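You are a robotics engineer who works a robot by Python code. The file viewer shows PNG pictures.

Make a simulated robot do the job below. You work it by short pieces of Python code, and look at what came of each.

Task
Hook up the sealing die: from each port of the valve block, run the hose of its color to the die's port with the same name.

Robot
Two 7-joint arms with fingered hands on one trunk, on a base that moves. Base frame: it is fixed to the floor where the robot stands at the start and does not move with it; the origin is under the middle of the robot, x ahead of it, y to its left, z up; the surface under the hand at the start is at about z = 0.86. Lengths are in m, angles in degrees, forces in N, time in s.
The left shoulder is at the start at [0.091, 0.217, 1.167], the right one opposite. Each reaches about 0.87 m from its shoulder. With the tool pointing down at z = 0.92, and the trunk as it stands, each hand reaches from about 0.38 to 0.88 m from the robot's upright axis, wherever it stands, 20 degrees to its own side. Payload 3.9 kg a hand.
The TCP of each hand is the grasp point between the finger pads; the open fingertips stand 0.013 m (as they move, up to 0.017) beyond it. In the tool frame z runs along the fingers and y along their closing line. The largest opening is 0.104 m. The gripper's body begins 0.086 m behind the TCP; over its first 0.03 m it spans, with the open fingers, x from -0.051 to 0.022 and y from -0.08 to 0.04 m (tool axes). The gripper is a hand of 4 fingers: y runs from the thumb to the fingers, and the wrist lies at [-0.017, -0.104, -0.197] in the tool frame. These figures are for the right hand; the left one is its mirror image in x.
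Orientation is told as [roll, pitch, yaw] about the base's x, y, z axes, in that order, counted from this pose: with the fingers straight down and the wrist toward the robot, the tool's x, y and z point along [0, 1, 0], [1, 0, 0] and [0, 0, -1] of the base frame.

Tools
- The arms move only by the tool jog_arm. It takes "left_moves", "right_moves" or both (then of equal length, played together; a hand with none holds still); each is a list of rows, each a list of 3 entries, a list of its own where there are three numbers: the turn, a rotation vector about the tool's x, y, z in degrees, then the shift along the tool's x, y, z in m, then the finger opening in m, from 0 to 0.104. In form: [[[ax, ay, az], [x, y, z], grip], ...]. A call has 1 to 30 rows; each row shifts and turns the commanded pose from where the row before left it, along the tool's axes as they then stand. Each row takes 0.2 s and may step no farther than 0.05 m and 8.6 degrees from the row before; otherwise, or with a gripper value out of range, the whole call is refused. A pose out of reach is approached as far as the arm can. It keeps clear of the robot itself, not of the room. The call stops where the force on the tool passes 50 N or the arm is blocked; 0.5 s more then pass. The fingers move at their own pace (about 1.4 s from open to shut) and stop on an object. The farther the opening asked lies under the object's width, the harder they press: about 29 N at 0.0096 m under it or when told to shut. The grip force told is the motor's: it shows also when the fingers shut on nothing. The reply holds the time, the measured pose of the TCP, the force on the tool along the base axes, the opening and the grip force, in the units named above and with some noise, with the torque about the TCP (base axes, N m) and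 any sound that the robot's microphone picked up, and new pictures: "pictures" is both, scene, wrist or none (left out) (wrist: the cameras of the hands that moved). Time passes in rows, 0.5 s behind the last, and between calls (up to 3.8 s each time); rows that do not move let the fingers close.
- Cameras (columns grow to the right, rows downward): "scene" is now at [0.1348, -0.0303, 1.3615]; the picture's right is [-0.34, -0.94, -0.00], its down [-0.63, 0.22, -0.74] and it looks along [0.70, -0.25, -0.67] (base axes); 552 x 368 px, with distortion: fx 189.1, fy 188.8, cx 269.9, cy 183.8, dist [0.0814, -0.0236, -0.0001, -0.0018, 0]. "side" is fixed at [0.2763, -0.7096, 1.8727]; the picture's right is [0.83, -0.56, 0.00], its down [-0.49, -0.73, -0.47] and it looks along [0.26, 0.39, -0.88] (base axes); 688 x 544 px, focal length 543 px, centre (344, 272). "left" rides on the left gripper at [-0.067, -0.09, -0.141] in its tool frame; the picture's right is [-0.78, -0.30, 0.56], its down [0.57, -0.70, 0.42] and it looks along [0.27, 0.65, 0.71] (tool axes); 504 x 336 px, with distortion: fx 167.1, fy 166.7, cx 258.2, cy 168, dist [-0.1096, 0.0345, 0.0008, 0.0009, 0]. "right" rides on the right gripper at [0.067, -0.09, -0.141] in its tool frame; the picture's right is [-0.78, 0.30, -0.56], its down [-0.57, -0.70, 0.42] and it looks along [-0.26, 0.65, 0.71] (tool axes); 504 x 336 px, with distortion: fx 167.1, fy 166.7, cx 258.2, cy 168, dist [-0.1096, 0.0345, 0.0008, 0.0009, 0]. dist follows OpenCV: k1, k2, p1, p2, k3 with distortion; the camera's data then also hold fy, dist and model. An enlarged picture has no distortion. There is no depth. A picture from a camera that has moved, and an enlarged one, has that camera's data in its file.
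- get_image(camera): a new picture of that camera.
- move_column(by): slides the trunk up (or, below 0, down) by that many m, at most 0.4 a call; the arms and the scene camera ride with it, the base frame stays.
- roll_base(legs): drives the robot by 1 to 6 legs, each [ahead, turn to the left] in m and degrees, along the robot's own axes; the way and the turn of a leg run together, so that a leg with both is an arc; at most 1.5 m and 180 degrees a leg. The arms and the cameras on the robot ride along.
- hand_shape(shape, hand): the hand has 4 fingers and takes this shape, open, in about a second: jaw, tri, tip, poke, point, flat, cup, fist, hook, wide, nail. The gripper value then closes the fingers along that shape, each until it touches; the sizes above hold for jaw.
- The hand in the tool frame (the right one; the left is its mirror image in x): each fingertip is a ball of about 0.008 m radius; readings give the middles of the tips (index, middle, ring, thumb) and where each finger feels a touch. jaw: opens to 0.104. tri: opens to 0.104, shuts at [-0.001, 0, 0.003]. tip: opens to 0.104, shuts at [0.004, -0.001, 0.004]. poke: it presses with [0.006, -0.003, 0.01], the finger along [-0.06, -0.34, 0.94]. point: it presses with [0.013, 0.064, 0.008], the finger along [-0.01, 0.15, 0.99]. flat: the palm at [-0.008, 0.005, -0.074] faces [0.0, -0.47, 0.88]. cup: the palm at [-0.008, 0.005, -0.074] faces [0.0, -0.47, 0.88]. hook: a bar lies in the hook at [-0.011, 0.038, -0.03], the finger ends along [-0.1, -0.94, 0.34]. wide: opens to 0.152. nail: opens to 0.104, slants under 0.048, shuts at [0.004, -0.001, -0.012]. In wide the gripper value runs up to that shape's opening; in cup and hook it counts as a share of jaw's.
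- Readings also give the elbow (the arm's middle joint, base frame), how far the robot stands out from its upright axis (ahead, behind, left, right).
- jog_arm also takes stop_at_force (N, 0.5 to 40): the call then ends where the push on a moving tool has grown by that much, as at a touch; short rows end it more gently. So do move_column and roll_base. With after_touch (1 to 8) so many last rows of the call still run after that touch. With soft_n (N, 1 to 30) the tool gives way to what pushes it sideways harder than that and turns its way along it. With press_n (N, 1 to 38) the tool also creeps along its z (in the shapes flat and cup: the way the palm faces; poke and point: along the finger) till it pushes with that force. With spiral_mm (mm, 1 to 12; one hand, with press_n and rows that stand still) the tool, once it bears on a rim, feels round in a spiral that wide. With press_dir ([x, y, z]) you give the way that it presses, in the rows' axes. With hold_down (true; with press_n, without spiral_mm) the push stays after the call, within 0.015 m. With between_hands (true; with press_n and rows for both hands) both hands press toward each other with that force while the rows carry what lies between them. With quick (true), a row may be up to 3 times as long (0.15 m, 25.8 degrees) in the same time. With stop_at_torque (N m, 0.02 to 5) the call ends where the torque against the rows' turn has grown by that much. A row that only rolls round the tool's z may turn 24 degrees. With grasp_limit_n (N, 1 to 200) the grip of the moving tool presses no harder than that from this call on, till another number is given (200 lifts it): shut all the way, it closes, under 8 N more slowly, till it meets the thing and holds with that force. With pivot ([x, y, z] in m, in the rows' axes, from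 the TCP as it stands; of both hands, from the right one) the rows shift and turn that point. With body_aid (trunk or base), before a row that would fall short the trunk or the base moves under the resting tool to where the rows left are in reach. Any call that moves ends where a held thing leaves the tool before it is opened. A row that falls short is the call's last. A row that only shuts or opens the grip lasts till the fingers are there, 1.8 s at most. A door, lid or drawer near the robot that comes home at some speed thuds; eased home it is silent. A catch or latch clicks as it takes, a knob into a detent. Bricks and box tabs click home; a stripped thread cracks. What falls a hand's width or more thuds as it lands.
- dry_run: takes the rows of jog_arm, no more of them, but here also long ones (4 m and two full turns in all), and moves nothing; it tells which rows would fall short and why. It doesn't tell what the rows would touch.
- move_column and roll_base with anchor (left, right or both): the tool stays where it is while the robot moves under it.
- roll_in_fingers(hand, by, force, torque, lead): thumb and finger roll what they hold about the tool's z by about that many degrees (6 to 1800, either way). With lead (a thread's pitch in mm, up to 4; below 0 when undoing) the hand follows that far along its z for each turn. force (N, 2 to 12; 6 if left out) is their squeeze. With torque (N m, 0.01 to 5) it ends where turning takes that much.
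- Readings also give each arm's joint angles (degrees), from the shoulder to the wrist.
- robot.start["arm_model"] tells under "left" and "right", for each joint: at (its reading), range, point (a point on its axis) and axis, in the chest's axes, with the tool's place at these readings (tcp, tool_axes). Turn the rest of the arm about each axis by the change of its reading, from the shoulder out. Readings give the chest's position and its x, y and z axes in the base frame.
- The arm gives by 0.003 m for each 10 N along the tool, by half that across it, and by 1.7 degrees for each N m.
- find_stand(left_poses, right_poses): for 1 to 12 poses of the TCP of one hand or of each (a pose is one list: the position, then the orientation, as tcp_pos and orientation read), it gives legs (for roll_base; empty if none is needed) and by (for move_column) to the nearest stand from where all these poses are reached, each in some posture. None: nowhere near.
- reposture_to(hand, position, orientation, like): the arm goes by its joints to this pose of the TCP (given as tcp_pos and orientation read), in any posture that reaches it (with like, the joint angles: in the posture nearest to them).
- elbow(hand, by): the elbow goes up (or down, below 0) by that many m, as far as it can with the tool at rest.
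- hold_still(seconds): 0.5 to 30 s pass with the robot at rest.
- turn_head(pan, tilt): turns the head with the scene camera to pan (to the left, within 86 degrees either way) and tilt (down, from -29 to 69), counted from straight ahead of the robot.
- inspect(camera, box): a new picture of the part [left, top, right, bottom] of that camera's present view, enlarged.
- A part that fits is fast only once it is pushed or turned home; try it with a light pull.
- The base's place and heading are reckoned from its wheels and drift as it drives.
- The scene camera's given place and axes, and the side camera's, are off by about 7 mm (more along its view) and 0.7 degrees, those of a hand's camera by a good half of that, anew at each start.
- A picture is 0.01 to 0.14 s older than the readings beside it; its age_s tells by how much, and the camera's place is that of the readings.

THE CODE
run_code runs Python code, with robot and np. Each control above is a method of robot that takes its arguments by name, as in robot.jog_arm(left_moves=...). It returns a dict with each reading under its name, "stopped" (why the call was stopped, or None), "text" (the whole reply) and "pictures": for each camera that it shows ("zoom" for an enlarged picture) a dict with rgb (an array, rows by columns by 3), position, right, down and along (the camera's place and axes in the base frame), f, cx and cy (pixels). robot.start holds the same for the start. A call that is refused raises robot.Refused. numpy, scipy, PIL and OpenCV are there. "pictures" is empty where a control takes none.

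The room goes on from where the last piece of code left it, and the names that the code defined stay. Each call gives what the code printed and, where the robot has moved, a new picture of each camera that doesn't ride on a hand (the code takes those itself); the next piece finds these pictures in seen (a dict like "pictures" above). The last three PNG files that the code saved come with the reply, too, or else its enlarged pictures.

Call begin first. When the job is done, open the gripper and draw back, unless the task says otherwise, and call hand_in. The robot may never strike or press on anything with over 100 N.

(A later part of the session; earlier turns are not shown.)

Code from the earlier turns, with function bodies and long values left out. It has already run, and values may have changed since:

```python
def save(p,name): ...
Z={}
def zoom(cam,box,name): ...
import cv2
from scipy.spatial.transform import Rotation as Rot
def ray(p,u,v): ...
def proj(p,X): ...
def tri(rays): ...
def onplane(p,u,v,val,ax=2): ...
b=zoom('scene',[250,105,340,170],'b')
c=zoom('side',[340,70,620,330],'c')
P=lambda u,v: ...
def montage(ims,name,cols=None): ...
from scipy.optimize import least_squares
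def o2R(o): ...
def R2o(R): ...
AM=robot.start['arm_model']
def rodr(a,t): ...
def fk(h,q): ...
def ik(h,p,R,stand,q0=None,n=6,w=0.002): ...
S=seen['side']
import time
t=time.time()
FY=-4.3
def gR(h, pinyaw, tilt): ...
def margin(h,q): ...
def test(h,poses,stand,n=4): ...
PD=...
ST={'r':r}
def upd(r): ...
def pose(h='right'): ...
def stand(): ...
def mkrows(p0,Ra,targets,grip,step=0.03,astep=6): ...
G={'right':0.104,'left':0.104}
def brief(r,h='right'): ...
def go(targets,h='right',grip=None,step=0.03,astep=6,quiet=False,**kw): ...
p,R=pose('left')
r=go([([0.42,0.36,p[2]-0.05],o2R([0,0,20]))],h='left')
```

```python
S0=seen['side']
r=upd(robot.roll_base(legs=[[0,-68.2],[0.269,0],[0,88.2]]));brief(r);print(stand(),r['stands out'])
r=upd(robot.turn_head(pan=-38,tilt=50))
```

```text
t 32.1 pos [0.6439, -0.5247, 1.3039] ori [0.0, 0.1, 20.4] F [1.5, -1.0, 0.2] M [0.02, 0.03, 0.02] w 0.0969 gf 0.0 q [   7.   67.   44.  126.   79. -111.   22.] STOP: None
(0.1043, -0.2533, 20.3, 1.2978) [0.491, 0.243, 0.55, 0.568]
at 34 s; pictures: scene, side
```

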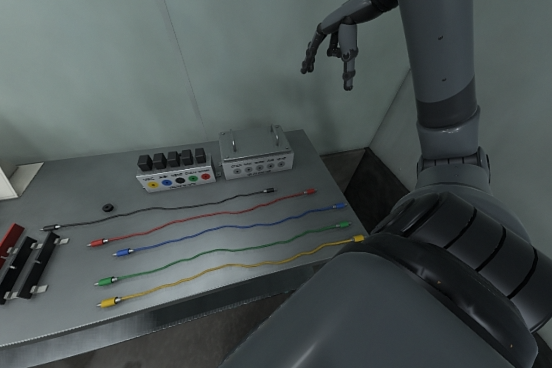

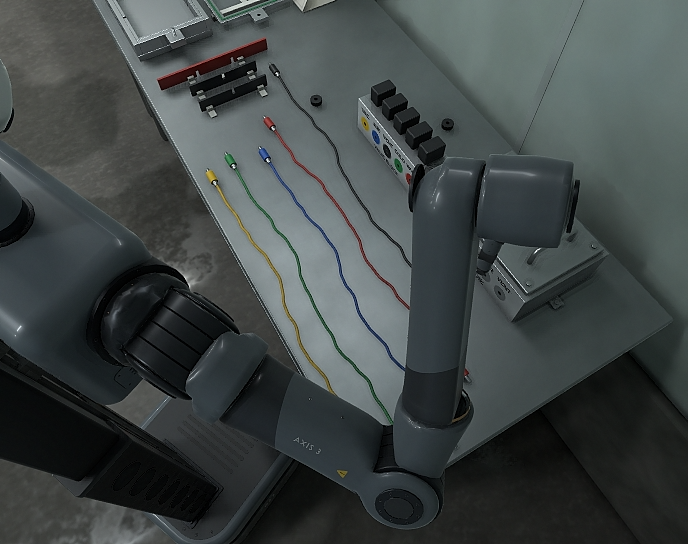

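```python
TILT=7
Rt=gR('right',FY,TILT);pt=[0.66,-0.45,1.15]
o=ik('right',pt,Rt,stand(),q0=np.array([70,67,-99,70,-109,80,-37.]),n=1);print(o)
r=upd(robot.reposture_to(hand='right',position=pt,orientation=list(map(float,R2o(Rt))),like=list(map(float,o[0][2]))));brief(r);print(stand(),r['right_elbow'])
p=robot.get_image(camera='right')['pictures']['right'];save(p,'w.png')
```

```text
[(np.float64(1.7133544717093013e-06), np.float64(1.7273377920596207e-05), array([ 108.527 ,   90.7777, -108.3689,  108.6259,  -96.1452,  106.3607,  -31.8878]))]
t 42.7 pos [0.6595, -0.4504, 1.1496] ori [7.1, -0.2, -94.1] F [0.0, 0.4, -1.0] M [0.0, 0.0, 0.0] w 0.0969 gf 0.0 q [ 104.   92. -103.  109.  -98.  108.  -32.] STOP: None
(0.1043, -0.2533, 20.2, 1.2978) [0.4485, -0.6242, 1.4209]
at 43 s; pictures: scene, side, w.png
```

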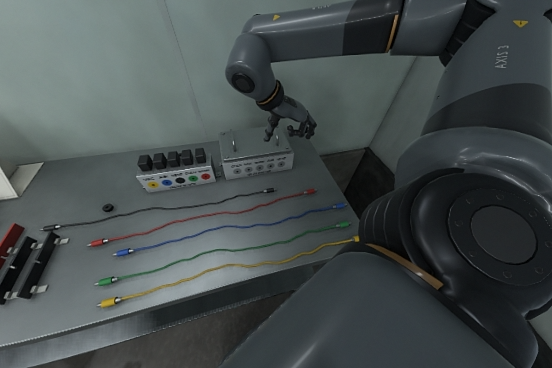

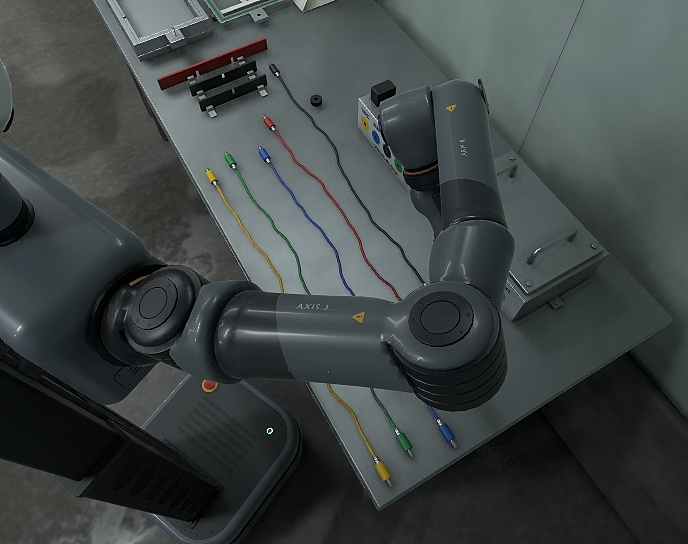

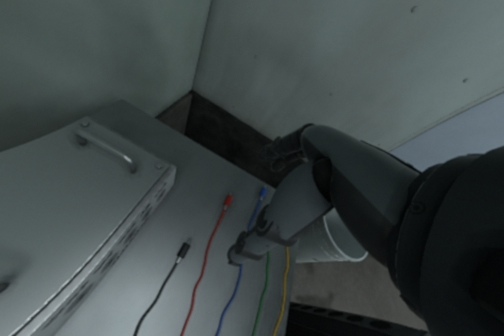

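```python
def look(cam,X,rad,name=None):
    p=robot.get_image(camera=cam)['pictures'][cam]
    X=np.atleast_2d(X);uv=proj(p,X);H,W=p['rgb'].shape[:2]
    dist=np.linalg.norm(X.mean(0)-p['position']);m=rad/dist*p['f']
    lo=uv.min(0)-m;hi=uv.max(0)+m
    box=[int(max(0,lo[0])),int(max(0,lo[1])),int(min(W,hi[0]+1)),int(min(H,hi[1]+1))]
    r=robot.inspect(camera=cam,box=box);z=r['pictures']['zoom'];z['cam']=cam;z['full']=p
    z['tp'],z['tR']=pose('left' if cam=='left' else 'right')
    if name: save(z,name+'.png');Z[name]=z
    return z
DIE=np.array([[0.8049,-0.303,0.9075],[0.8015,-0.3513,0.9077],[0.798,-0.3995,0.9076],[0.7948,-0.4474,0.9074],[0.7908,-0.4958,0.9078]])
VAL=np.array([[0.8313,0.022,0.9044],[0.8284,-0.0272,0.9042],[0.8233,-0.0758,0.9053],[0.8197,-0.1246,0.9051],[0.8163,-0.1735,0.9055]])
views=[]
for pt,yaw,tl in [([0.62,-0.42,0.96],FY,7),([0.62,-0.52,0.94],FY,25),([0.66,-0.33,0.94],FY,25),([0.62,-0.42,0.95],25,15),([0.66,-0.40,0.95],-25,20)]:
    r=go([(pt,gR('right',yaw,tl))])
    r=upd(robot.hold_still(seconds=0.5))
    views.append(look('right',DIE,0.03))
montage(views,'m.png',3)
print(stand())
```

```text
t 46.8 pos [0.6208, -0.4176, 0.9619] ori [6.7, 0.1, -94.7] F [-0.8, 0.3, -0.7] M [0.01, 0.01, -0.01] w 0.0969 gf 0.0 q [  86.   74. -110.  107. -103.   89.  -11.] STOP: None
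t 49.0 pos [0.6208, -0.5196, 0.9368] ori [24.8, 0.0, -94.2] F [0.3, 0.1, 0.4] M [0.01, 0.0, 0.01] w 0.0969 gf 0.0 q [  81.   88. -118.  119. -129.   82.    4.] STOP: None
t 51.9 pos [0.6591, -0.3332, 0.9402] ori [25.3, -0.1, -94.3] F [-0.2, -0.5, 0.4] M [-0.02, 0.0, 0.0] w 0.0969 gf 0.1 q [  82.   55. -106.   99. -114.   94.    9.] STOP: None
t 54.6 pos [0.6206, -0.4189, 0.9494] ori [14.9, 0.2, -64.8] F [0.4, 0.1, 0.1] M [0.04, 0.02, -0.02] w 0.0969 gf 0.1 q [  90.   81. -118.  124. -130.   78.  -17.] STOP: None
t 57.8 pos [0.6589, -0.4012, 0.9512] ori [20.2, 0.0, -115.1] F [-1.3, 0.5, -0.4] M [0.03, -0.01, -0.02] w 0.0969 gf 0.1 q [  83.   64. -108.   94. -100.   94.   10.] STOP: None
(0.1043, -0.2533, 20.2, 1.2971)
at 59 s; pictures: scene, side, m.png
```

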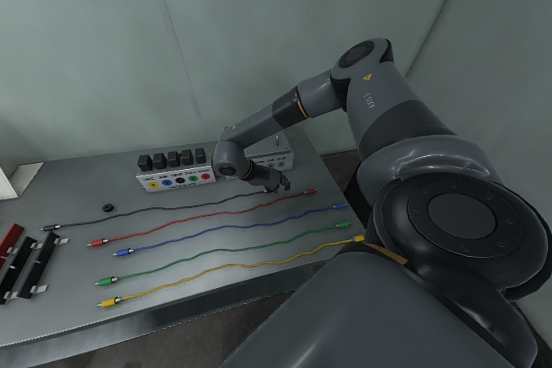

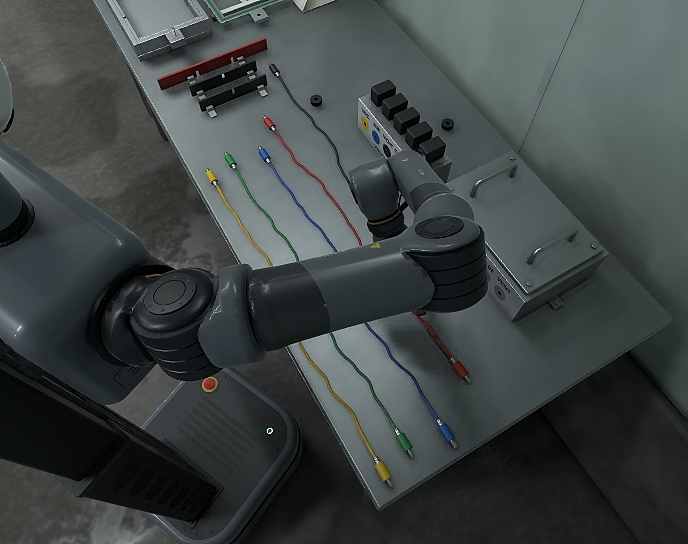

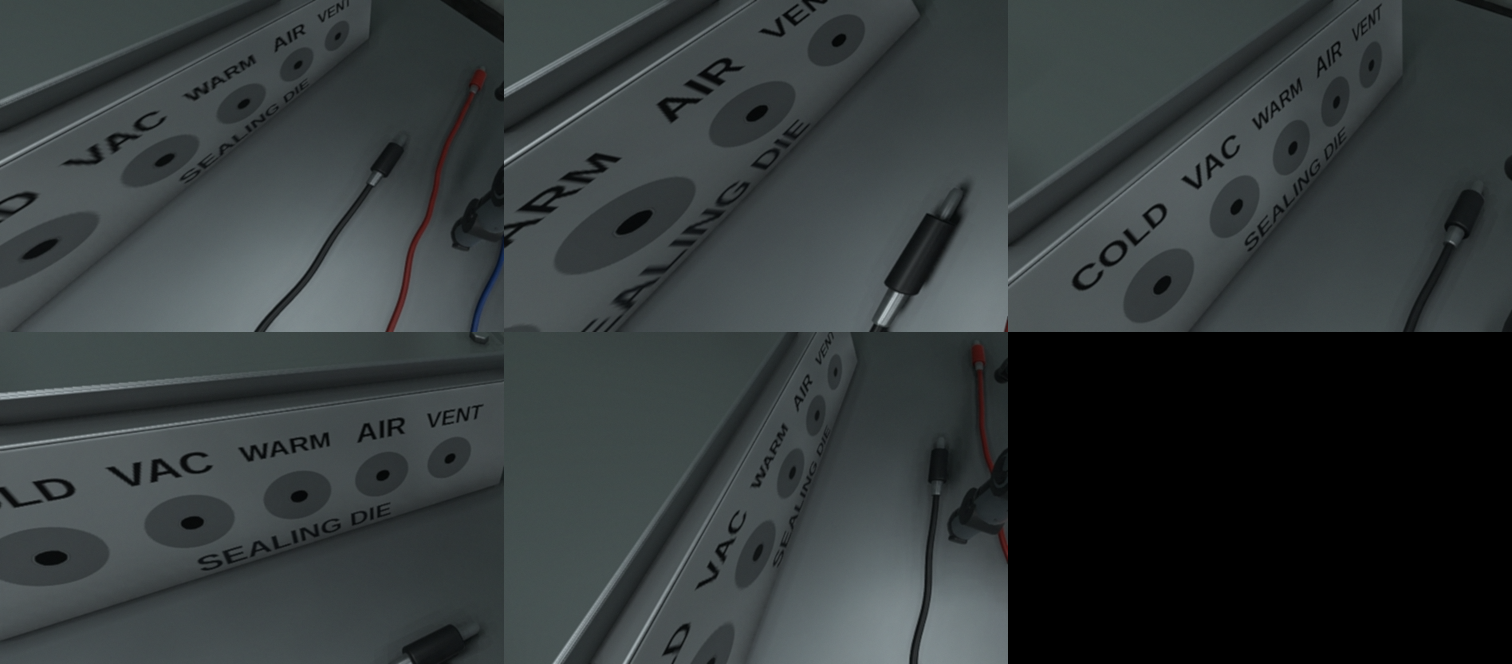

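```python
def darkc(p,u,v,win=16):
    g=p['rgb'].astype(float).mean(2);H,W=g.shape
    u=int(round(u));v=int(round(v))
    x0,x1,y0,y1=max(0,u-win),min(W,u+win+1),max(0,v-win),min(H,v+win+1)
    s=cv2.GaussianBlur(g,(0,0),0.8)[y0:y1,x0:x1]
    lo=s[max(0,v-y0-3):v-y0+4,max(0,u-x0-3):u-x0+4].min();hi=np.percentile(s,60)
    m=(s<(lo+hi)/2).astype(np.uint8);n,lab,st,c=cv2.connectedComponentsWithStats(m)
    k=1+np.argmin(np.linalg.norm(c[1:]-[u-x0,v-y0],axis=1))
    return c[k]+[x0,y0]
obs_raw={0:{0:(41,248),1:(164,160),2:(244,104),3:(298,65),4:(338,36)},
1:{2:(634-504,222),3:(757-504,113),4:(839-504,40)},
2:{0:(1162-1008,285),1:(1237-1008,207),2:(1293-1008,148),3:(1336-1008,102),4:(1371-1008,65)},
3:{0:(51,558-332),1:(192,523-332),2:(299,496-332),3:(383,475-332),4:(450,458-332)},
4:{1:(758-504,552-332),2:(793-504,473-332),3:(817-504,415-332),4:(836-504,372-332)}}
OBS=[]
for i,dv in obs_raw.items():
    for k,uv in dv.items():
        c_=darkc(views[i],*uv,win=24 if (i,k) in [(0,0),(1,2),(3,0)] else 14);OBS.append((views[i],k,c_))
for k in range(5): print(tri([ray(p,*uv) for p,kk,uv in OBS if kk==k]))
for v in views:
    print(v['tR'].T@(v['position']-v['tp']),v['tR'].T@v['along'],v['f'],v['age_s'])
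CAL={'right':np.zeros(6),'left':np.zeros(6)}
def corr(p,c=None):
    if c is None: c=CAL[p['cam']]
    Rc=np.stack([p['right'],p['down'],p['along']],1);q=dict(p)
    Rn=Rc@Rot.from_rotvec(np.radians(c[3:])).as_matrix()
    q['position']=p['position']+Rc@c[:3];q['right'],q['down'],q['along']=Rn.T;return q
def dieP(x): return np.array([[x[0]+(k-2)*x[4]*np.sin(np.radians(x[3])),x[1]-(k-2)*x[4]*np.cos(np.radians(x[3])),x[2]] for k in range(5)])
def res(x):
    P=dieP(x[6:]);out=[]
    for p,k,uv in OBS:
        o,d=ray(corr(p,x[:6]),*uv);out+=list(np.cross(P[k]-o,d)/0.0003)
    return np.r_[out,x[:3]/0.004,x[3:6]/0.4]
o=least_squares(res,np.r_[np.zeros(6),0.798,-0.4,0.9075,-4.3,0.048],x_scale=[.001]*3+[.1]*3+[.001]*3+[.1,.001])
print(o.x,np.sqrt(np.mean(o.fun[:-6]**2))*0.3,np.sqrt(np.diag(np.linalg.inv(o.jac.T@o.jac))))
```

```text
(array([ 0.8037, -0.303 ,  0.9042]), [0.0016372182253750296, 0.0006558449221615019, 0.0015908392409329105])
(array([ 0.7996, -0.3506,  0.9057]), [0.0016765758430394944, 0.0011200797015140076, 0.0017907001564896321, 0.001501813012096252])
(array([ 0.7992, -0.3999,  0.9022]), [0.0009764622720589869, 0.0014652009265566823, 0.00038081900908571906, 0.003084001571615376, 0.0018812389842535243])
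(array([ 0.7965, -0.4481,  0.9024]), [0.0008059985339101797, 0.0015808431682964325, 0.0004985216444665255, 0.003198158080260406, 0.002045951882608002])
(array([ 0.7939, -0.4962,  0.9028]), [0.0009425919080808831, 0.0016388368833246969, 0.0006317852472992432, 0.0032896108430841915, 0.002004035894934032])
[ 0.0671 -0.0885 -0.1399] [-0.267   0.6477  0.7135] 229.0 0.025
[ 0.0654 -0.087  -0.1409] [-0.2649  0.6466  0.7153] 299.8 0.042
[ 0.0667 -0.091  -0.1401] [-0.2669  0.6486  0.7127] 427.4 0.028
[ 0.0663 -0.09   -0.142 ] [-0.2642  0.649   0.7135] 430.2 0.022
[ 0.0674 -0.0901 -0.1419] [-0.2656  0.6478  0.7141] 245.6 0.035
[-0.0015  0.007  -0.0025 -0.0922  0.3239 -0.0884  0.7984 -0.3944  0.8968 -3.1048  0.0489] 0.23082652716263716 [0.0007 0.001  0.0007 0.1454 0.176  0.1874 0.0003 0.0004 0.0007 0.0932 0.0001]
at 59 s; pictures: none, as the robot has not moved
```

```python
CAL['right']=o.x[:6].copy();DIE=dieP(o.x[6:]);DX=o.x[6:].copy()
BK=np.array([0.692,-0.412,0.869])
for pt,yaw,tl in [([0.66,-0.42,0.94],-60,7),([0.66,-0.43,0.93],-90,7),([0.69,-0.46,0.95],-110,7)]:
    r=go([(pt,gR('right',yaw,tl))],grip=0.045)
    r=upd(robot.hold_still(seconds=0.5))
    p=robot.get_image(camera='right')['pictures']['right'];p['cam']='right';p['tp'],p['tR']=pose()
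    views.append(p)
    views.append(look('right',BK,0.04))
montage(views[5:],'m.png',2)
```

```text
t 62.5 pos [0.6599, -0.4188, 0.9403] ori [7.0, 0.2, -150.2] F [-0.4, -0.4, 0.8] M [0.01, 0.04, 0.0] w 0.0428 gf 0.0 q [  74.   65. -101.   75.  -76.   96.   13.] STOP: None
t 64.3 pos [0.6603, -0.4314, 0.929] ori [6.9, -0.4, 179.9] F [0.0, 0.4, -0.2] M [-0.04, 0.01, -0.01] w 0.0432 gf 0.1 q [ 67.  67. -98.  66. -62.  94.  28.] STOP: None
t 66.1 pos [0.6884, -0.4601, 0.9508] ori [6.7, -0.3, 159.8] F [0.1, -0.5, -0.9] M [0.04, 0.0, 0.0] w 0.0433 gf 0.0 q [ 65.  69. -95.  57. -54.  95.  35.] STOP: None
at 67 s; pictures: scene, side, m.png
```

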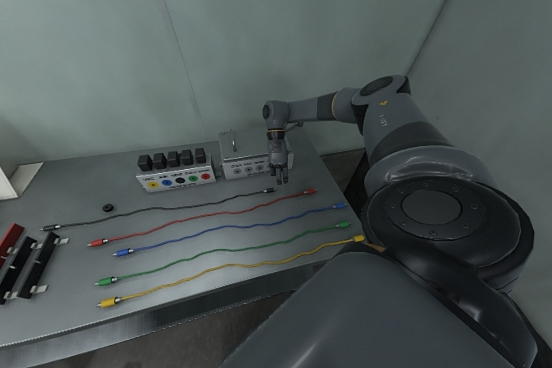

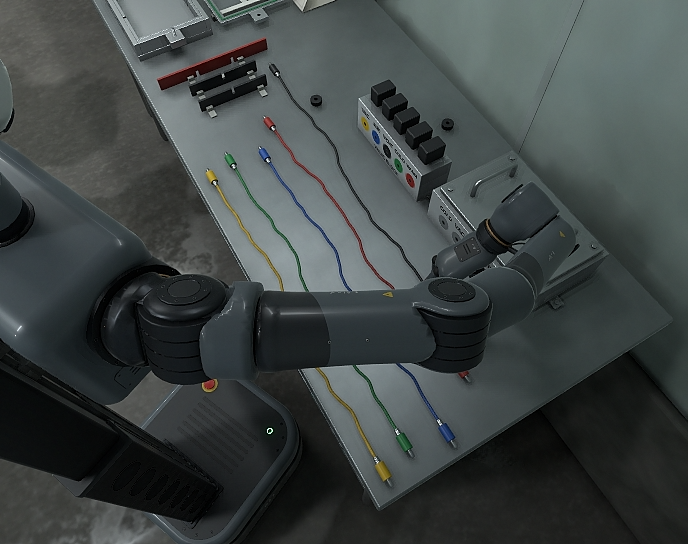

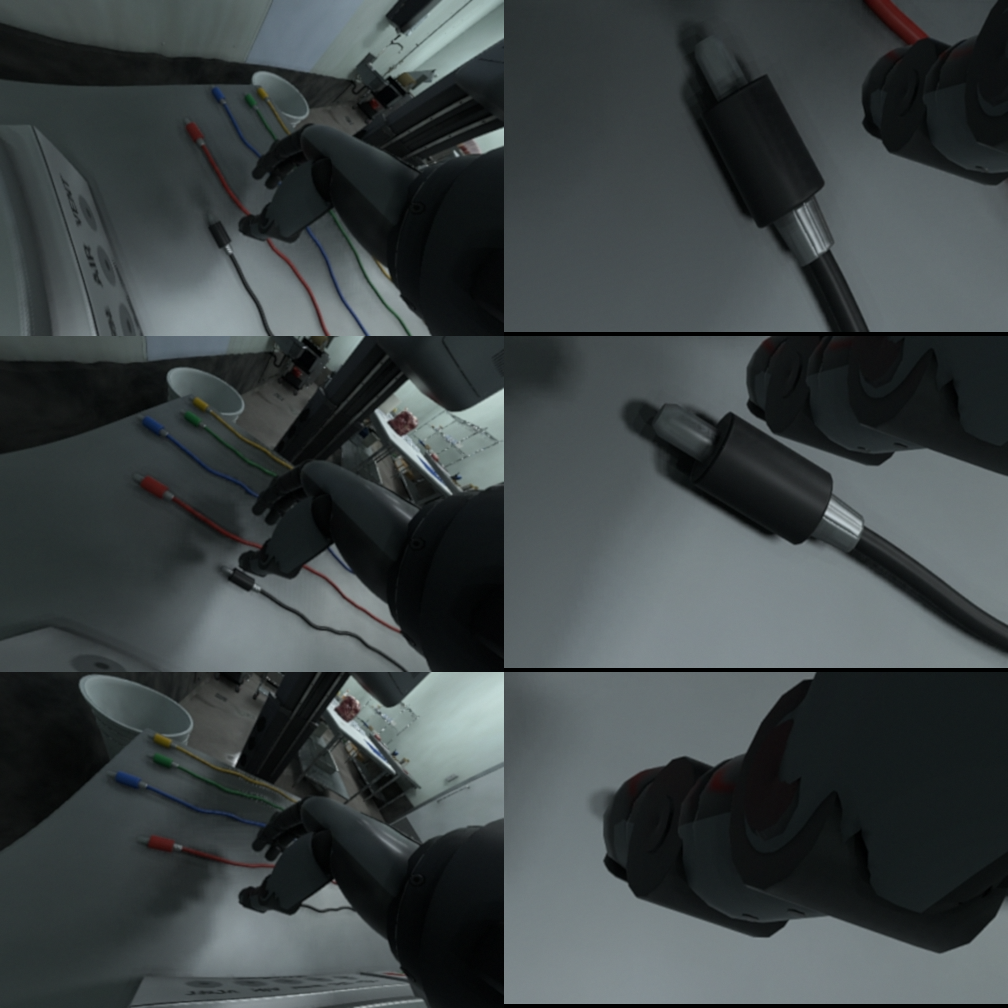

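```python
PO=[(0,(388,158)),(1,(415,254)),(2,(457,213)),(4,(434,133)),(6,(260,150)),(8,(258,142))]
OBS2=[(views[7],4,darkc(views[7],103,329,6))]
def res(x):
    P=dieP(x[6:11]);out=[]
    for p,k,uv in OBS:
        o,d=ray(corr(p,x[:6]),*uv);out+=list(np.cross(P[k]-o,d)/0.0003)
    for i,uv in PO:
        o,d=ray(corr(views[i],x[:6]),*uv);out+=list(np.cross(x[11:14]-o,d)/0.0005)
    return np.r_[out,x[:3]/0.003,x[3:6]/0.4]
o=least_squares(res,np.r_[CAL['right'],DX,BK],x_scale=[.001]*3+[.1]*3+[.001]*3+[.1,.001]+[.001]*3)
print(o.x,np.sqrt(np.mean(o.fun[:-6]**2))*0.3,np.sqrt(np.diag(np.linalg.inv(o.jac.T@o.jac))));print(o.fun[-24:])
CAL['right']=o.x[:6].copy();DX=o.x[6:11].copy();DIE=dieP(DX);BK=o.x[11:14].copy()
PR,PL,PINL,PINR=0.009,0.030,0.015,0.004
def axis(yaw,pitch=0): 
    a,b=np.radians([yaw,pitch]);return np.array([np.cos(a)*np.cos(b),np.sin(a)*np.cos(b),np.sin(b)])
def overlay(p,C,a,scale=2,gain=1.8,extra=None):
    q=corr(p) if p.get('cam') in CAL else p
    im=cv2.resize(np.clip(255*(p['rgb']/255.)**(1/gain),0,255).astype(np.uint8),None,fx=scale,fy=scale,interpolation=cv2.INTER_CUBIC)
    def pl(X,col): cv2.polylines(im,[(((proj(q,X)+.5)*scale-.5)*16).round().astype(np.int32)],False,col,1,cv2.LINE_AA,4)
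    if C is not None:
        e1=np.cross(a,C-q['position']);e1/=np.linalg.norm(e1);e2=np.cross(a,e1);th=np.linspace(0,2*np.pi,40)[:,None]
        for s,rr in [(-PL/2,PR),(PL/2,PR),(PL/2+PINL,PINR*0.6)]: pl(C+a*s+rr*(np.cos(th)*e1+np.sin(th)*e2),(0,255,255))
        for sg in (1,-1):
            pl(np.array([C-a*PL/2,C+a*PL/2])+sg*PR*e1,(0,255,255));pl(np.array([C+a*PL/2,C+a*(PL/2+PINL-0.003)])+sg*PINR*e1,(0,255,255))
    if extra is not None:
        for X in np.atleast_2d(extra):
            u=(proj(q,X)[0]+.5)*scale-.5
            if np.all(np.abs(u)<5000): cv2.drawMarker(im,(int(round(u[0])),int(round(u[1]))),(255,0,255),cv2.MARKER_CROSS,10,1)
    return im
t1=onplane(corr(views[6]),207,42,BK[2]);t2=onplane(corr(views[6]),314,256,BK[2]);print(t1,t2,np.degrees(np.arctan2(*(t1-t2)[1::-1])))
by=np.degrees(np.arctan2(*(t1-t2)[1::-1]))
montage([overlay(views[i],BK,axis(by),1.5) for i in (6,8,1,2)],'m.png',2)
for nm,ub,uc in [('face top R',(479,160),(437,488)),('lid corner',(464,141),(443,467)),('handle front',(380,45),(447,392)),('face bottom R',(455,266),(414,526))]:
    print(nm,tri([ray(b,*ub),ray(c,*uc)]))
```

```text
[-0.0017  0.0066 -0.0024 -0.0667  0.2875 -0.0315  0.7989 -0.3947  0.8973 -3.1117  0.0488  0.6931 -0.4091  0.8653] 0.3127388514012884 [0.0007 0.0009 0.0006 0.1336 0.1663 0.1687 0.0003 0.0003 0.0006 0.0907 0.0001 0.0004 0.0003 0.0008]
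[-3.8808  1.4481 -0.7548  1.4944  0.9255  0.5099  0.1923  1.0724 -0.7979 -1.1175  0.5967 -0.1385  2.7025 -2.3258 -0.9555  0.0209 -2.2125 -0.7341 -0.5781
  2.2053 -0.8146 -0.1669  0.7188 -0.0788]
[ 0.6914 -0.4368  0.8653] [ 0.6967 -0.3805  0.8653] -95.35983182402765
face top R (array([ 0.786 , -0.5494,  0.9608]), [7.203775567819736e-05, 7.203775567794627e-05])
lid corner (array([ 0.797 , -0.5398,  0.9734]), [0.00035504167576889695, 0.0003550416757688812])
handle front (array([ 0.8307, -0.4887,  1.0314]), [0.015981394261816842, 0.01598139426181697])
face bottom R (array([ 0.792 , -0.5512,  0.8631]), [0.0029851801324863084, 0.0029851801324861475])
at 67 s; pictures: m.png
```

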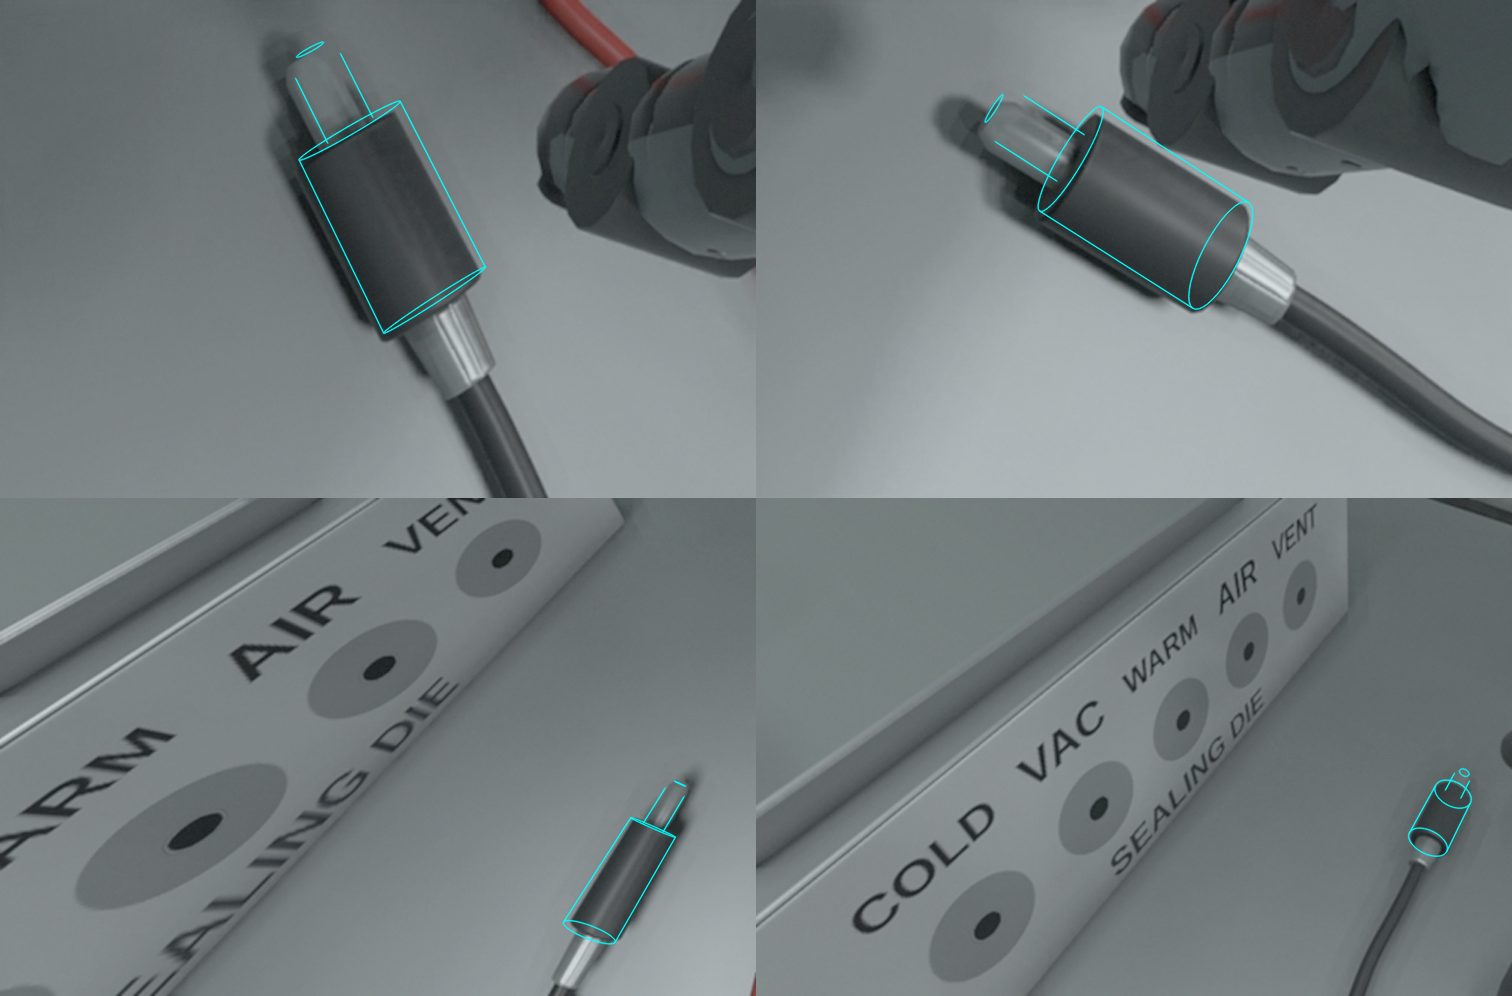

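```python
a=axis(by);Rg=gR('right',by,TILT);pg=BK-0.0035*a
r=go([([pg[0],pg[1],0.93],Rg),([pg[0],pg[1],0.90],Rg)],grip=0.036)
r=go([([pg[0],pg[1],0.892],Rg)],stop_at_force=4)
w=look('right',BK,0.05)
s1=look('scene',[[0.70,-0.41,0.87],[0.8,-0.45,1.08]],0.06)
s2=look('scene',BK,0.06)
montage([overlay(w,BK,a,1.2),overlay(s1,None,a,1.2),overlay(s2,None,a,1.2)],'m.png',2)
```

```text
t 67.9 pos [0.696, -0.4068, 0.8988] ori [7.2, 0.2, 174.7] F [-0.1, -0.2, 0.5] M [0.04, -0.04, -0.04] w 0.0369 gf 0.2 q [ 65.  55. -97.  47. -60.  95.  26.] STOP: None
t 68.7 pos [0.6922, -0.4046, 0.8928] ori [7.2, 0.2, 174.6] F [0.3, 0.4, -0.2] M [-0.02, -0.02, -0.01] w 0.0369 gf 0.0 q [ 65.  54. -97.  48. -60.  94.  27.] STOP: None
at 69 s; pictures: scene, side, m.png
```

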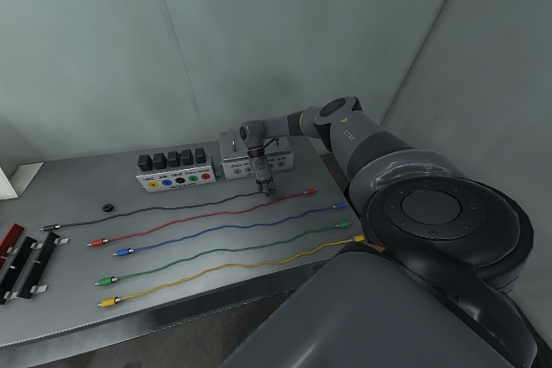

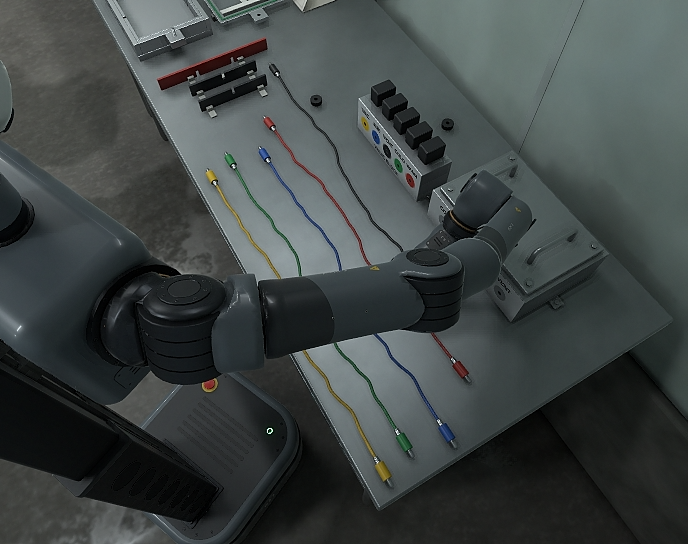

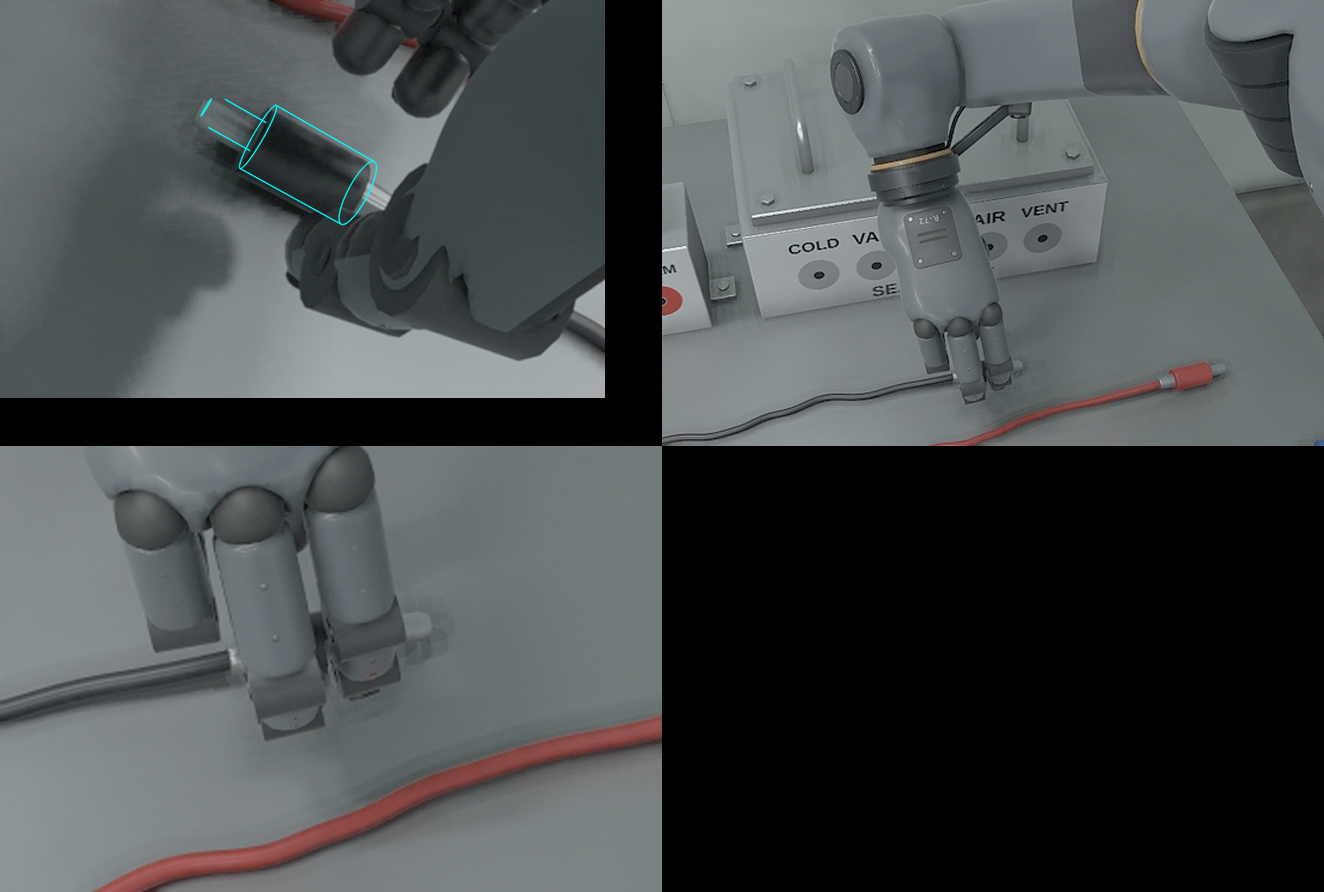

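```python
def settle(h='right',t=0.5,quiet=True):
    r=upd(robot.hold_still(seconds=t))
    if not quiet: brief(r,h)
    return r
settle()
r=go([([pg[0],pg[1],0.882],Rg)],stop_at_force=3,step=0.005)
settle()
r=go([([pg[0],pg[1],0.864],Rg)],stop_at_force=2.5,step=0.0015)
print(r['text'])
w=look('right',BK,0.05)
montage([overlay(w,BK,a,1.5)],'m.png')
```

```text
t 70.2 pos [0.6938, -0.406, 0.8826] ori [7.0, -0.4, 174.6] F [0.1, 0.5, 0.6] M [0.01, 0.0, 0.0] w 0.0369 gf 0.0 q [ 64.  52. -97.  44. -60.  94.  25.] STOP: None
t 72.9 pos [0.6932, -0.4052, 0.8739] ori [7.0, -0.4, 174.6] F [-0.4, 0.0, 1.9] M [0.04, 0.03, -0.02] w 0.0366 gf 0.0 q [ 63.  51. -97.  43. -59.  94.  24.] STOP: stopped in row 8 (right hand): the force on the tool changed by as much as was asked; the commanded pose now lies on the row's line, as far along as the tool got
   right_touch [None, [-0.0149, 0.0235, 0.0128], None, None]
time_s: 72.9
left_tcp_pos: [0.3706, 0.2303, 1.3347]
left_orientation: [-0.3, 0.1, 40.3]
left_ft_force: [-0.2, 0.7, 0.4]
left_moment: [0.01, 0.01, 0.0]
left_width: 0.1036
left_grip_force: 0.0
left_shape: jaw
left_fingertips: [[-0.0125, 0.0589, 0.0032], [0.011, 0.0597, 0.0038], [0.0349, 0.0597, 0.0004], [0.0001, -0.0603, 0.0011]]
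left_joint angles: [79.0, 130.5, -46.5, 138.6, 103.6, -76.8, 56.5]
left_elbow: [-0.056, 0.1896, 1.4306]
right_tcp_pos: [0.6932, -0.4052, 0.8739]
right_orientation: [7.0, -0.4, 174.6]
right_ft_force: [-0.4, 0.0, 1.9]
right_moment: [0.04, 0.03, -0.02]
right_width: 0.0366
right_grip_force: 0.0
right_shape: tri
right_fingertips: [[0.0094, 0.0251, 0.0038], [-0.01, 0.0248, 0.0038], [-0.0303, -0.0069, -0.054], [-0.0002, -0.0265, 0.0017]]
right_touch: [-, [-0.0149, 0.0235, 0.0128], -, -]
right_joint angles: [62.9, 51.2, -97.1, 42.7, -59.4, 94.0, 24.5]
right_elbow: [0.5335, -0.5031, 1.2325]
right joints allow a turn about the tool's z of: [120.0, -230.0]
trunk travel left (down, up): [-0.75, 0.19]
robot x, y, heading: [0.1043, -0.2533, 20.2]
stands out: [0.666, 0.243, 0.55, 0.475]
chest position: [0.1043, -0.2515, 1.2981]
chest axes: [[0.9376, 0.3476, 0.0001], [-0.3476, 0.9376, -0.0001], [-0.0001, 0.0001, 1.0]]
head pan, tilt: [-37.9, 50.0]
stopped in row 8 (right hand): the force on the tool changed by as much as was asked; the commanded pose now lies on the row's line, as far along as the tool got
at 73 s; pictures: scene, side, m.png
```

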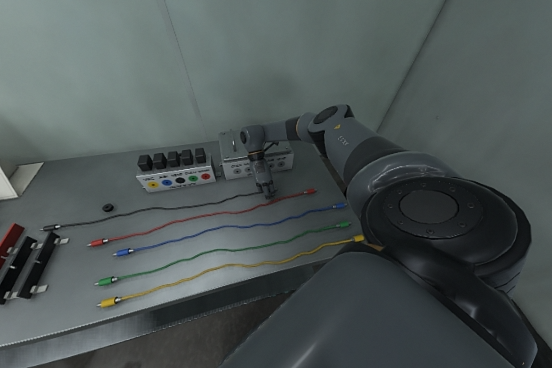

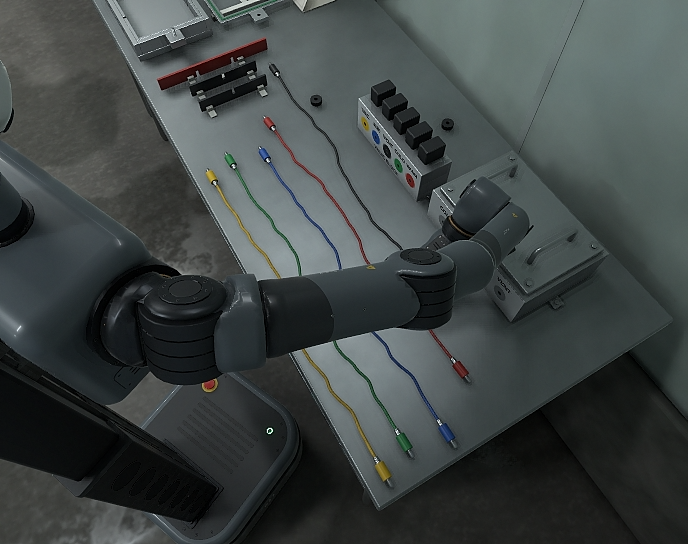

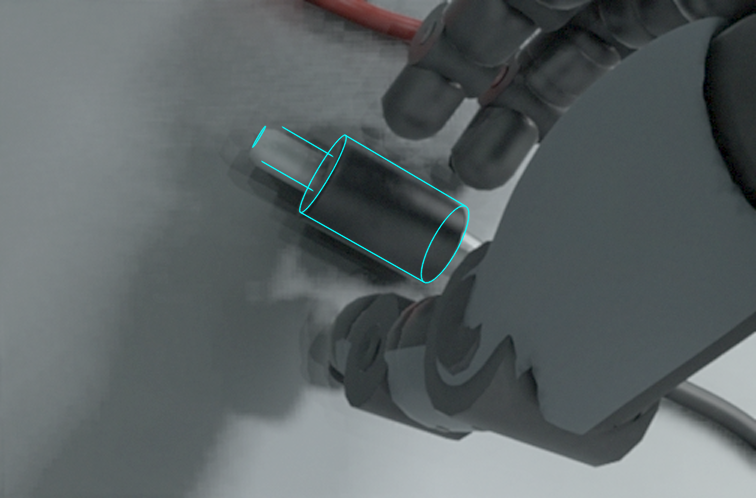

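```python
views.append(w)
PO.append((len(views)-1,(384/1.5,209/1.5)))
def res(x):
    P=dieP(x[6:11]);out=[]
    for p,k,uv in OBS:
        o,d=ray(corr(p,x[:6]),*uv);out+=list(np.cross(P[k]-o,d)/0.0005)
    for i,uv in PO:
        o,d=ray(corr(views[i],x[:6]),*uv);out+=list(np.cross(x[11:14]-o,d)/0.0006)
    return np.r_[out,(x[13]-0.8686)/0.0003,x[:3]/0.003,x[3:6]/0.4]
o=least_squares(res,np.r_[CAL['right'],DX,BK],x_scale=[.001]*3+[.1]*3+[.001]*3+[.1,.001]+[.001]*3)
print(o.x,np.sqrt(np.mean(o.fun[:-7]**2))*0.5);print(o.fun[-28:])
CAL['right']=o.x[:6].copy();DX=o.x[6:11].copy();DIE=dieP(DX);BK=o.x[11:14].copy();print(DIE)
pg=BK-0.0035*a
r=go([([pg[0],pg[1],0.8748],Rg)])
def grip(wd,h='right',n=1,**kw):
    G[h]=wd;r=upd(robot.jog_arm(**{h+'_moves':[[[0,0,0],[0,0,0],wd]]*n},**kw));brief(r,h);return r
r=grip(0.022)
r=grip(0.0,grasp_limit_n=25,n=2)
print(r['right_fingertips'])
w=look('right',BK,0.05)
tp,tR=pose()
montage([overlay(w,BK,a,1.5,extra=tp+np.array(r['right_fingertips'])@tR.T)],'m.png')
```

```text
[-0.0014  0.0042 -0.0032 -0.222   0.3463 -0.2138  0.7988 -0.3953  0.899  -3.145   0.0487  0.6929 -0.4096  0.8684] 0.3913435966202061
[-2.8143  0.4552 -0.33    0.7972  1.419   0.3445  1.2046  0.9373 -0.5794 -0.4279  0.5263 -0.1634  1.8759 -2.1554 -0.6847 -0.3063 -1.4337 -0.387  -0.4917
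 -0.1685  0.2345 -0.695  -0.4737  1.3846 -1.0778 -0.555   0.8658 -0.5344]
[[ 0.8042 -0.2979  0.899 ]
 [ 0.8015 -0.3466  0.899 ]
 [ 0.7988 -0.3953  0.899 ]
 [ 0.7961 -0.4439  0.899 ]
 [ 0.7935 -0.4926  0.899 ]]
t 73.4 pos [0.6956, -0.4065, 0.8742] ori [7.0, 0.0, 174.6] F [-0.2, 0.1, 0.5] M [0.01, -0.01, -0.01] w 0.0373 gf 0.1 q [ 63.  52. -97.  44. -60.  93.  25.] STOP: None
   right_touch [None, [-0.0159, 0.024, 0.0135], None, None]
t 74.9 pos [0.6953, -0.4063, 0.8741] ori [7.1, 0.1, 174.6] F [-0.07, -0.12, 0.7] M [0.0, -0.02, 0.04] w 0.022 gf 0.1 q [ 63.  52. -97.  44. -60.  93.  25.] STOP: None
   right_touch [None, [-0.0162, 0.0168, 0.0122], None, None]
t 76.0 pos [0.6929, -0.4069, 0.8751] ori [7.1, 0.1, 174.6] F [-0.06, -0.02, 1.47] M [-0.03, -0.03, 0.0] w 0.0112 gf 24.8 q [ 63.  52. -97.  44. -60.  93.  25.] STOP: None
   right_touch [[0.0074, 0.0096, 0.0054], [-0.0102, 0.0103, 0.0036], None, [-0.0011, -0.0083, 0.0037]]
[[0.0079, 0.0142, 0.0039], [-0.0103, 0.0142, 0.0042], [-0.03, -0.0074, -0.0576], [-0.0005, -0.0131, 0.0034]]
at 76 s; pictures: scene, side, m.png
```

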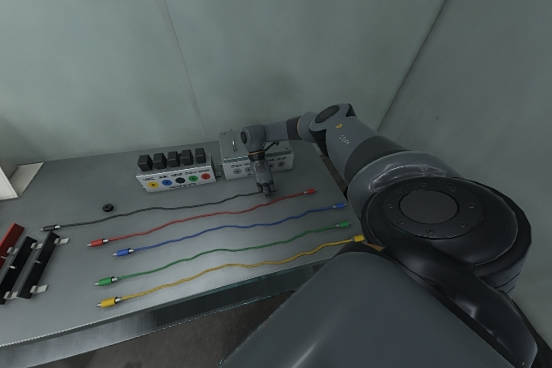

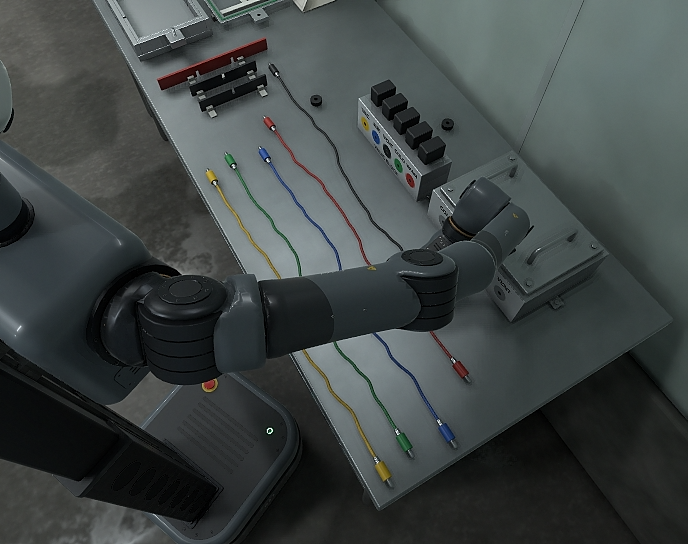

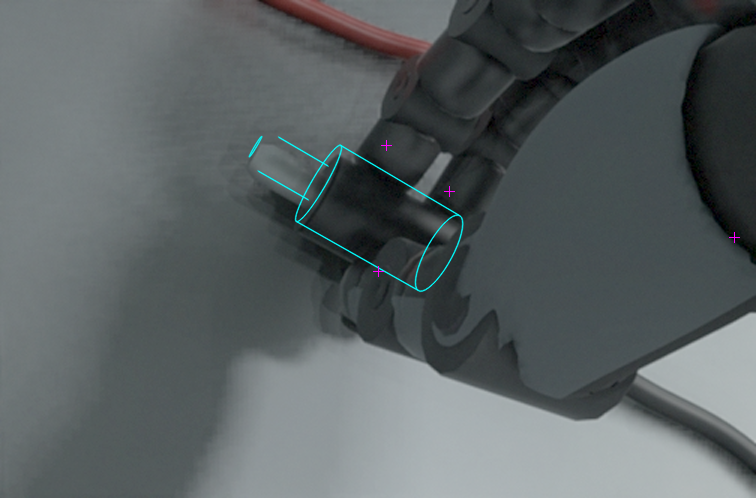

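```python
tp,tR=pose();Ct=tR.T@(BK-tp);at=tR.T@a;print(Ct,at)
FY=-3.6
r=go([(tp+[0,0,0.035],tR)],step=0.006)
n=axis(FY);Ri=gR('right',FY,TILT)
def tcp_for(port,gap,Ri,Ct,at):
    tip=Ct+at*(PL/2+PINL)
    return port-n*gap-Ri@tip
pt=tcp_for(DIE[4],0.04,Ri,Ct,at);print(pt)
r=go([(pt+[0,0,0.005],Ri)],step=0.01,astep=4)
settle(quiet=False)
def inhand(Ct,at,port=None,h='right'):
    tp,tR=pose(h);C=tp+tR@Ct;a=tR@at
    w=look(h,[C,C+a*0.03]+([port] if port is not None else []),0.025)
    return w,C,a
w,C,a_=inhand(Ct,at,DIE[4])
s=look('scene',[C,DIE[4]],0.04);s2=look('side',[C,DIE[4]],0.04)
montage([overlay(w,C,a_,1.5,extra=DIE),overlay(s,None,a_,1.3),overlay(s2,None,a_,1)],'m.png',2)
```

```text
[ 0.0019 -0.0002  0.007 ] [ 0.9923 -0.0007  0.1236]
t 77.6 pos [0.694, -0.4045, 0.9093] ori [7.0, 0.1, 174.7] F [0.1, -0.1, 0.1] M [0.0, 0.01, 0.03] w 0.0109 gf 25.3 q [ 66.  56. -96.  50. -60.  95.  28.] STOP: None
   right_touch [[0.0071, 0.0101, 0.0052], [-0.0102, 0.0096, 0.0042], None, [-0.0016, -0.0085, 0.0039]]
[ 0.7209 -0.4883  0.9057]
t 82.6 pos [0.7201, -0.4888, 0.9106] ori [7.4, 0.0, -93.7] F [0.9, 0.2, -0.4] M [-0.02, -0.02, -0.01] w 0.0107 gf 25.1 q [  78.   72. -110.   85. -106.   78.  -28.] STOP: None
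   right_touch [[0.0081, 0.0101, 0.0051], [-0.0095, 0.01, 0.005], None, [-0.0002, -0.0081, 0.0038]]
t 83.1 pos [0.7202, -0.4886, 0.9106] ori [7.4, -0.1, -93.7] F [0.0, -0.08, 0.02] M [-0.01, 0.0, -0.02] w 0.0107 gf 25.0 q [  78.   72. -110.   85. -106.   78.  -28.] STOP: None
   right_touch [[0.008, 0.0104, 0.0049], [-0.0101, 0.0096, 0.0043], None, [-0.0003, -0.0076, 0.0042]]
at 83 s; pictures: scene, side, m.png
```

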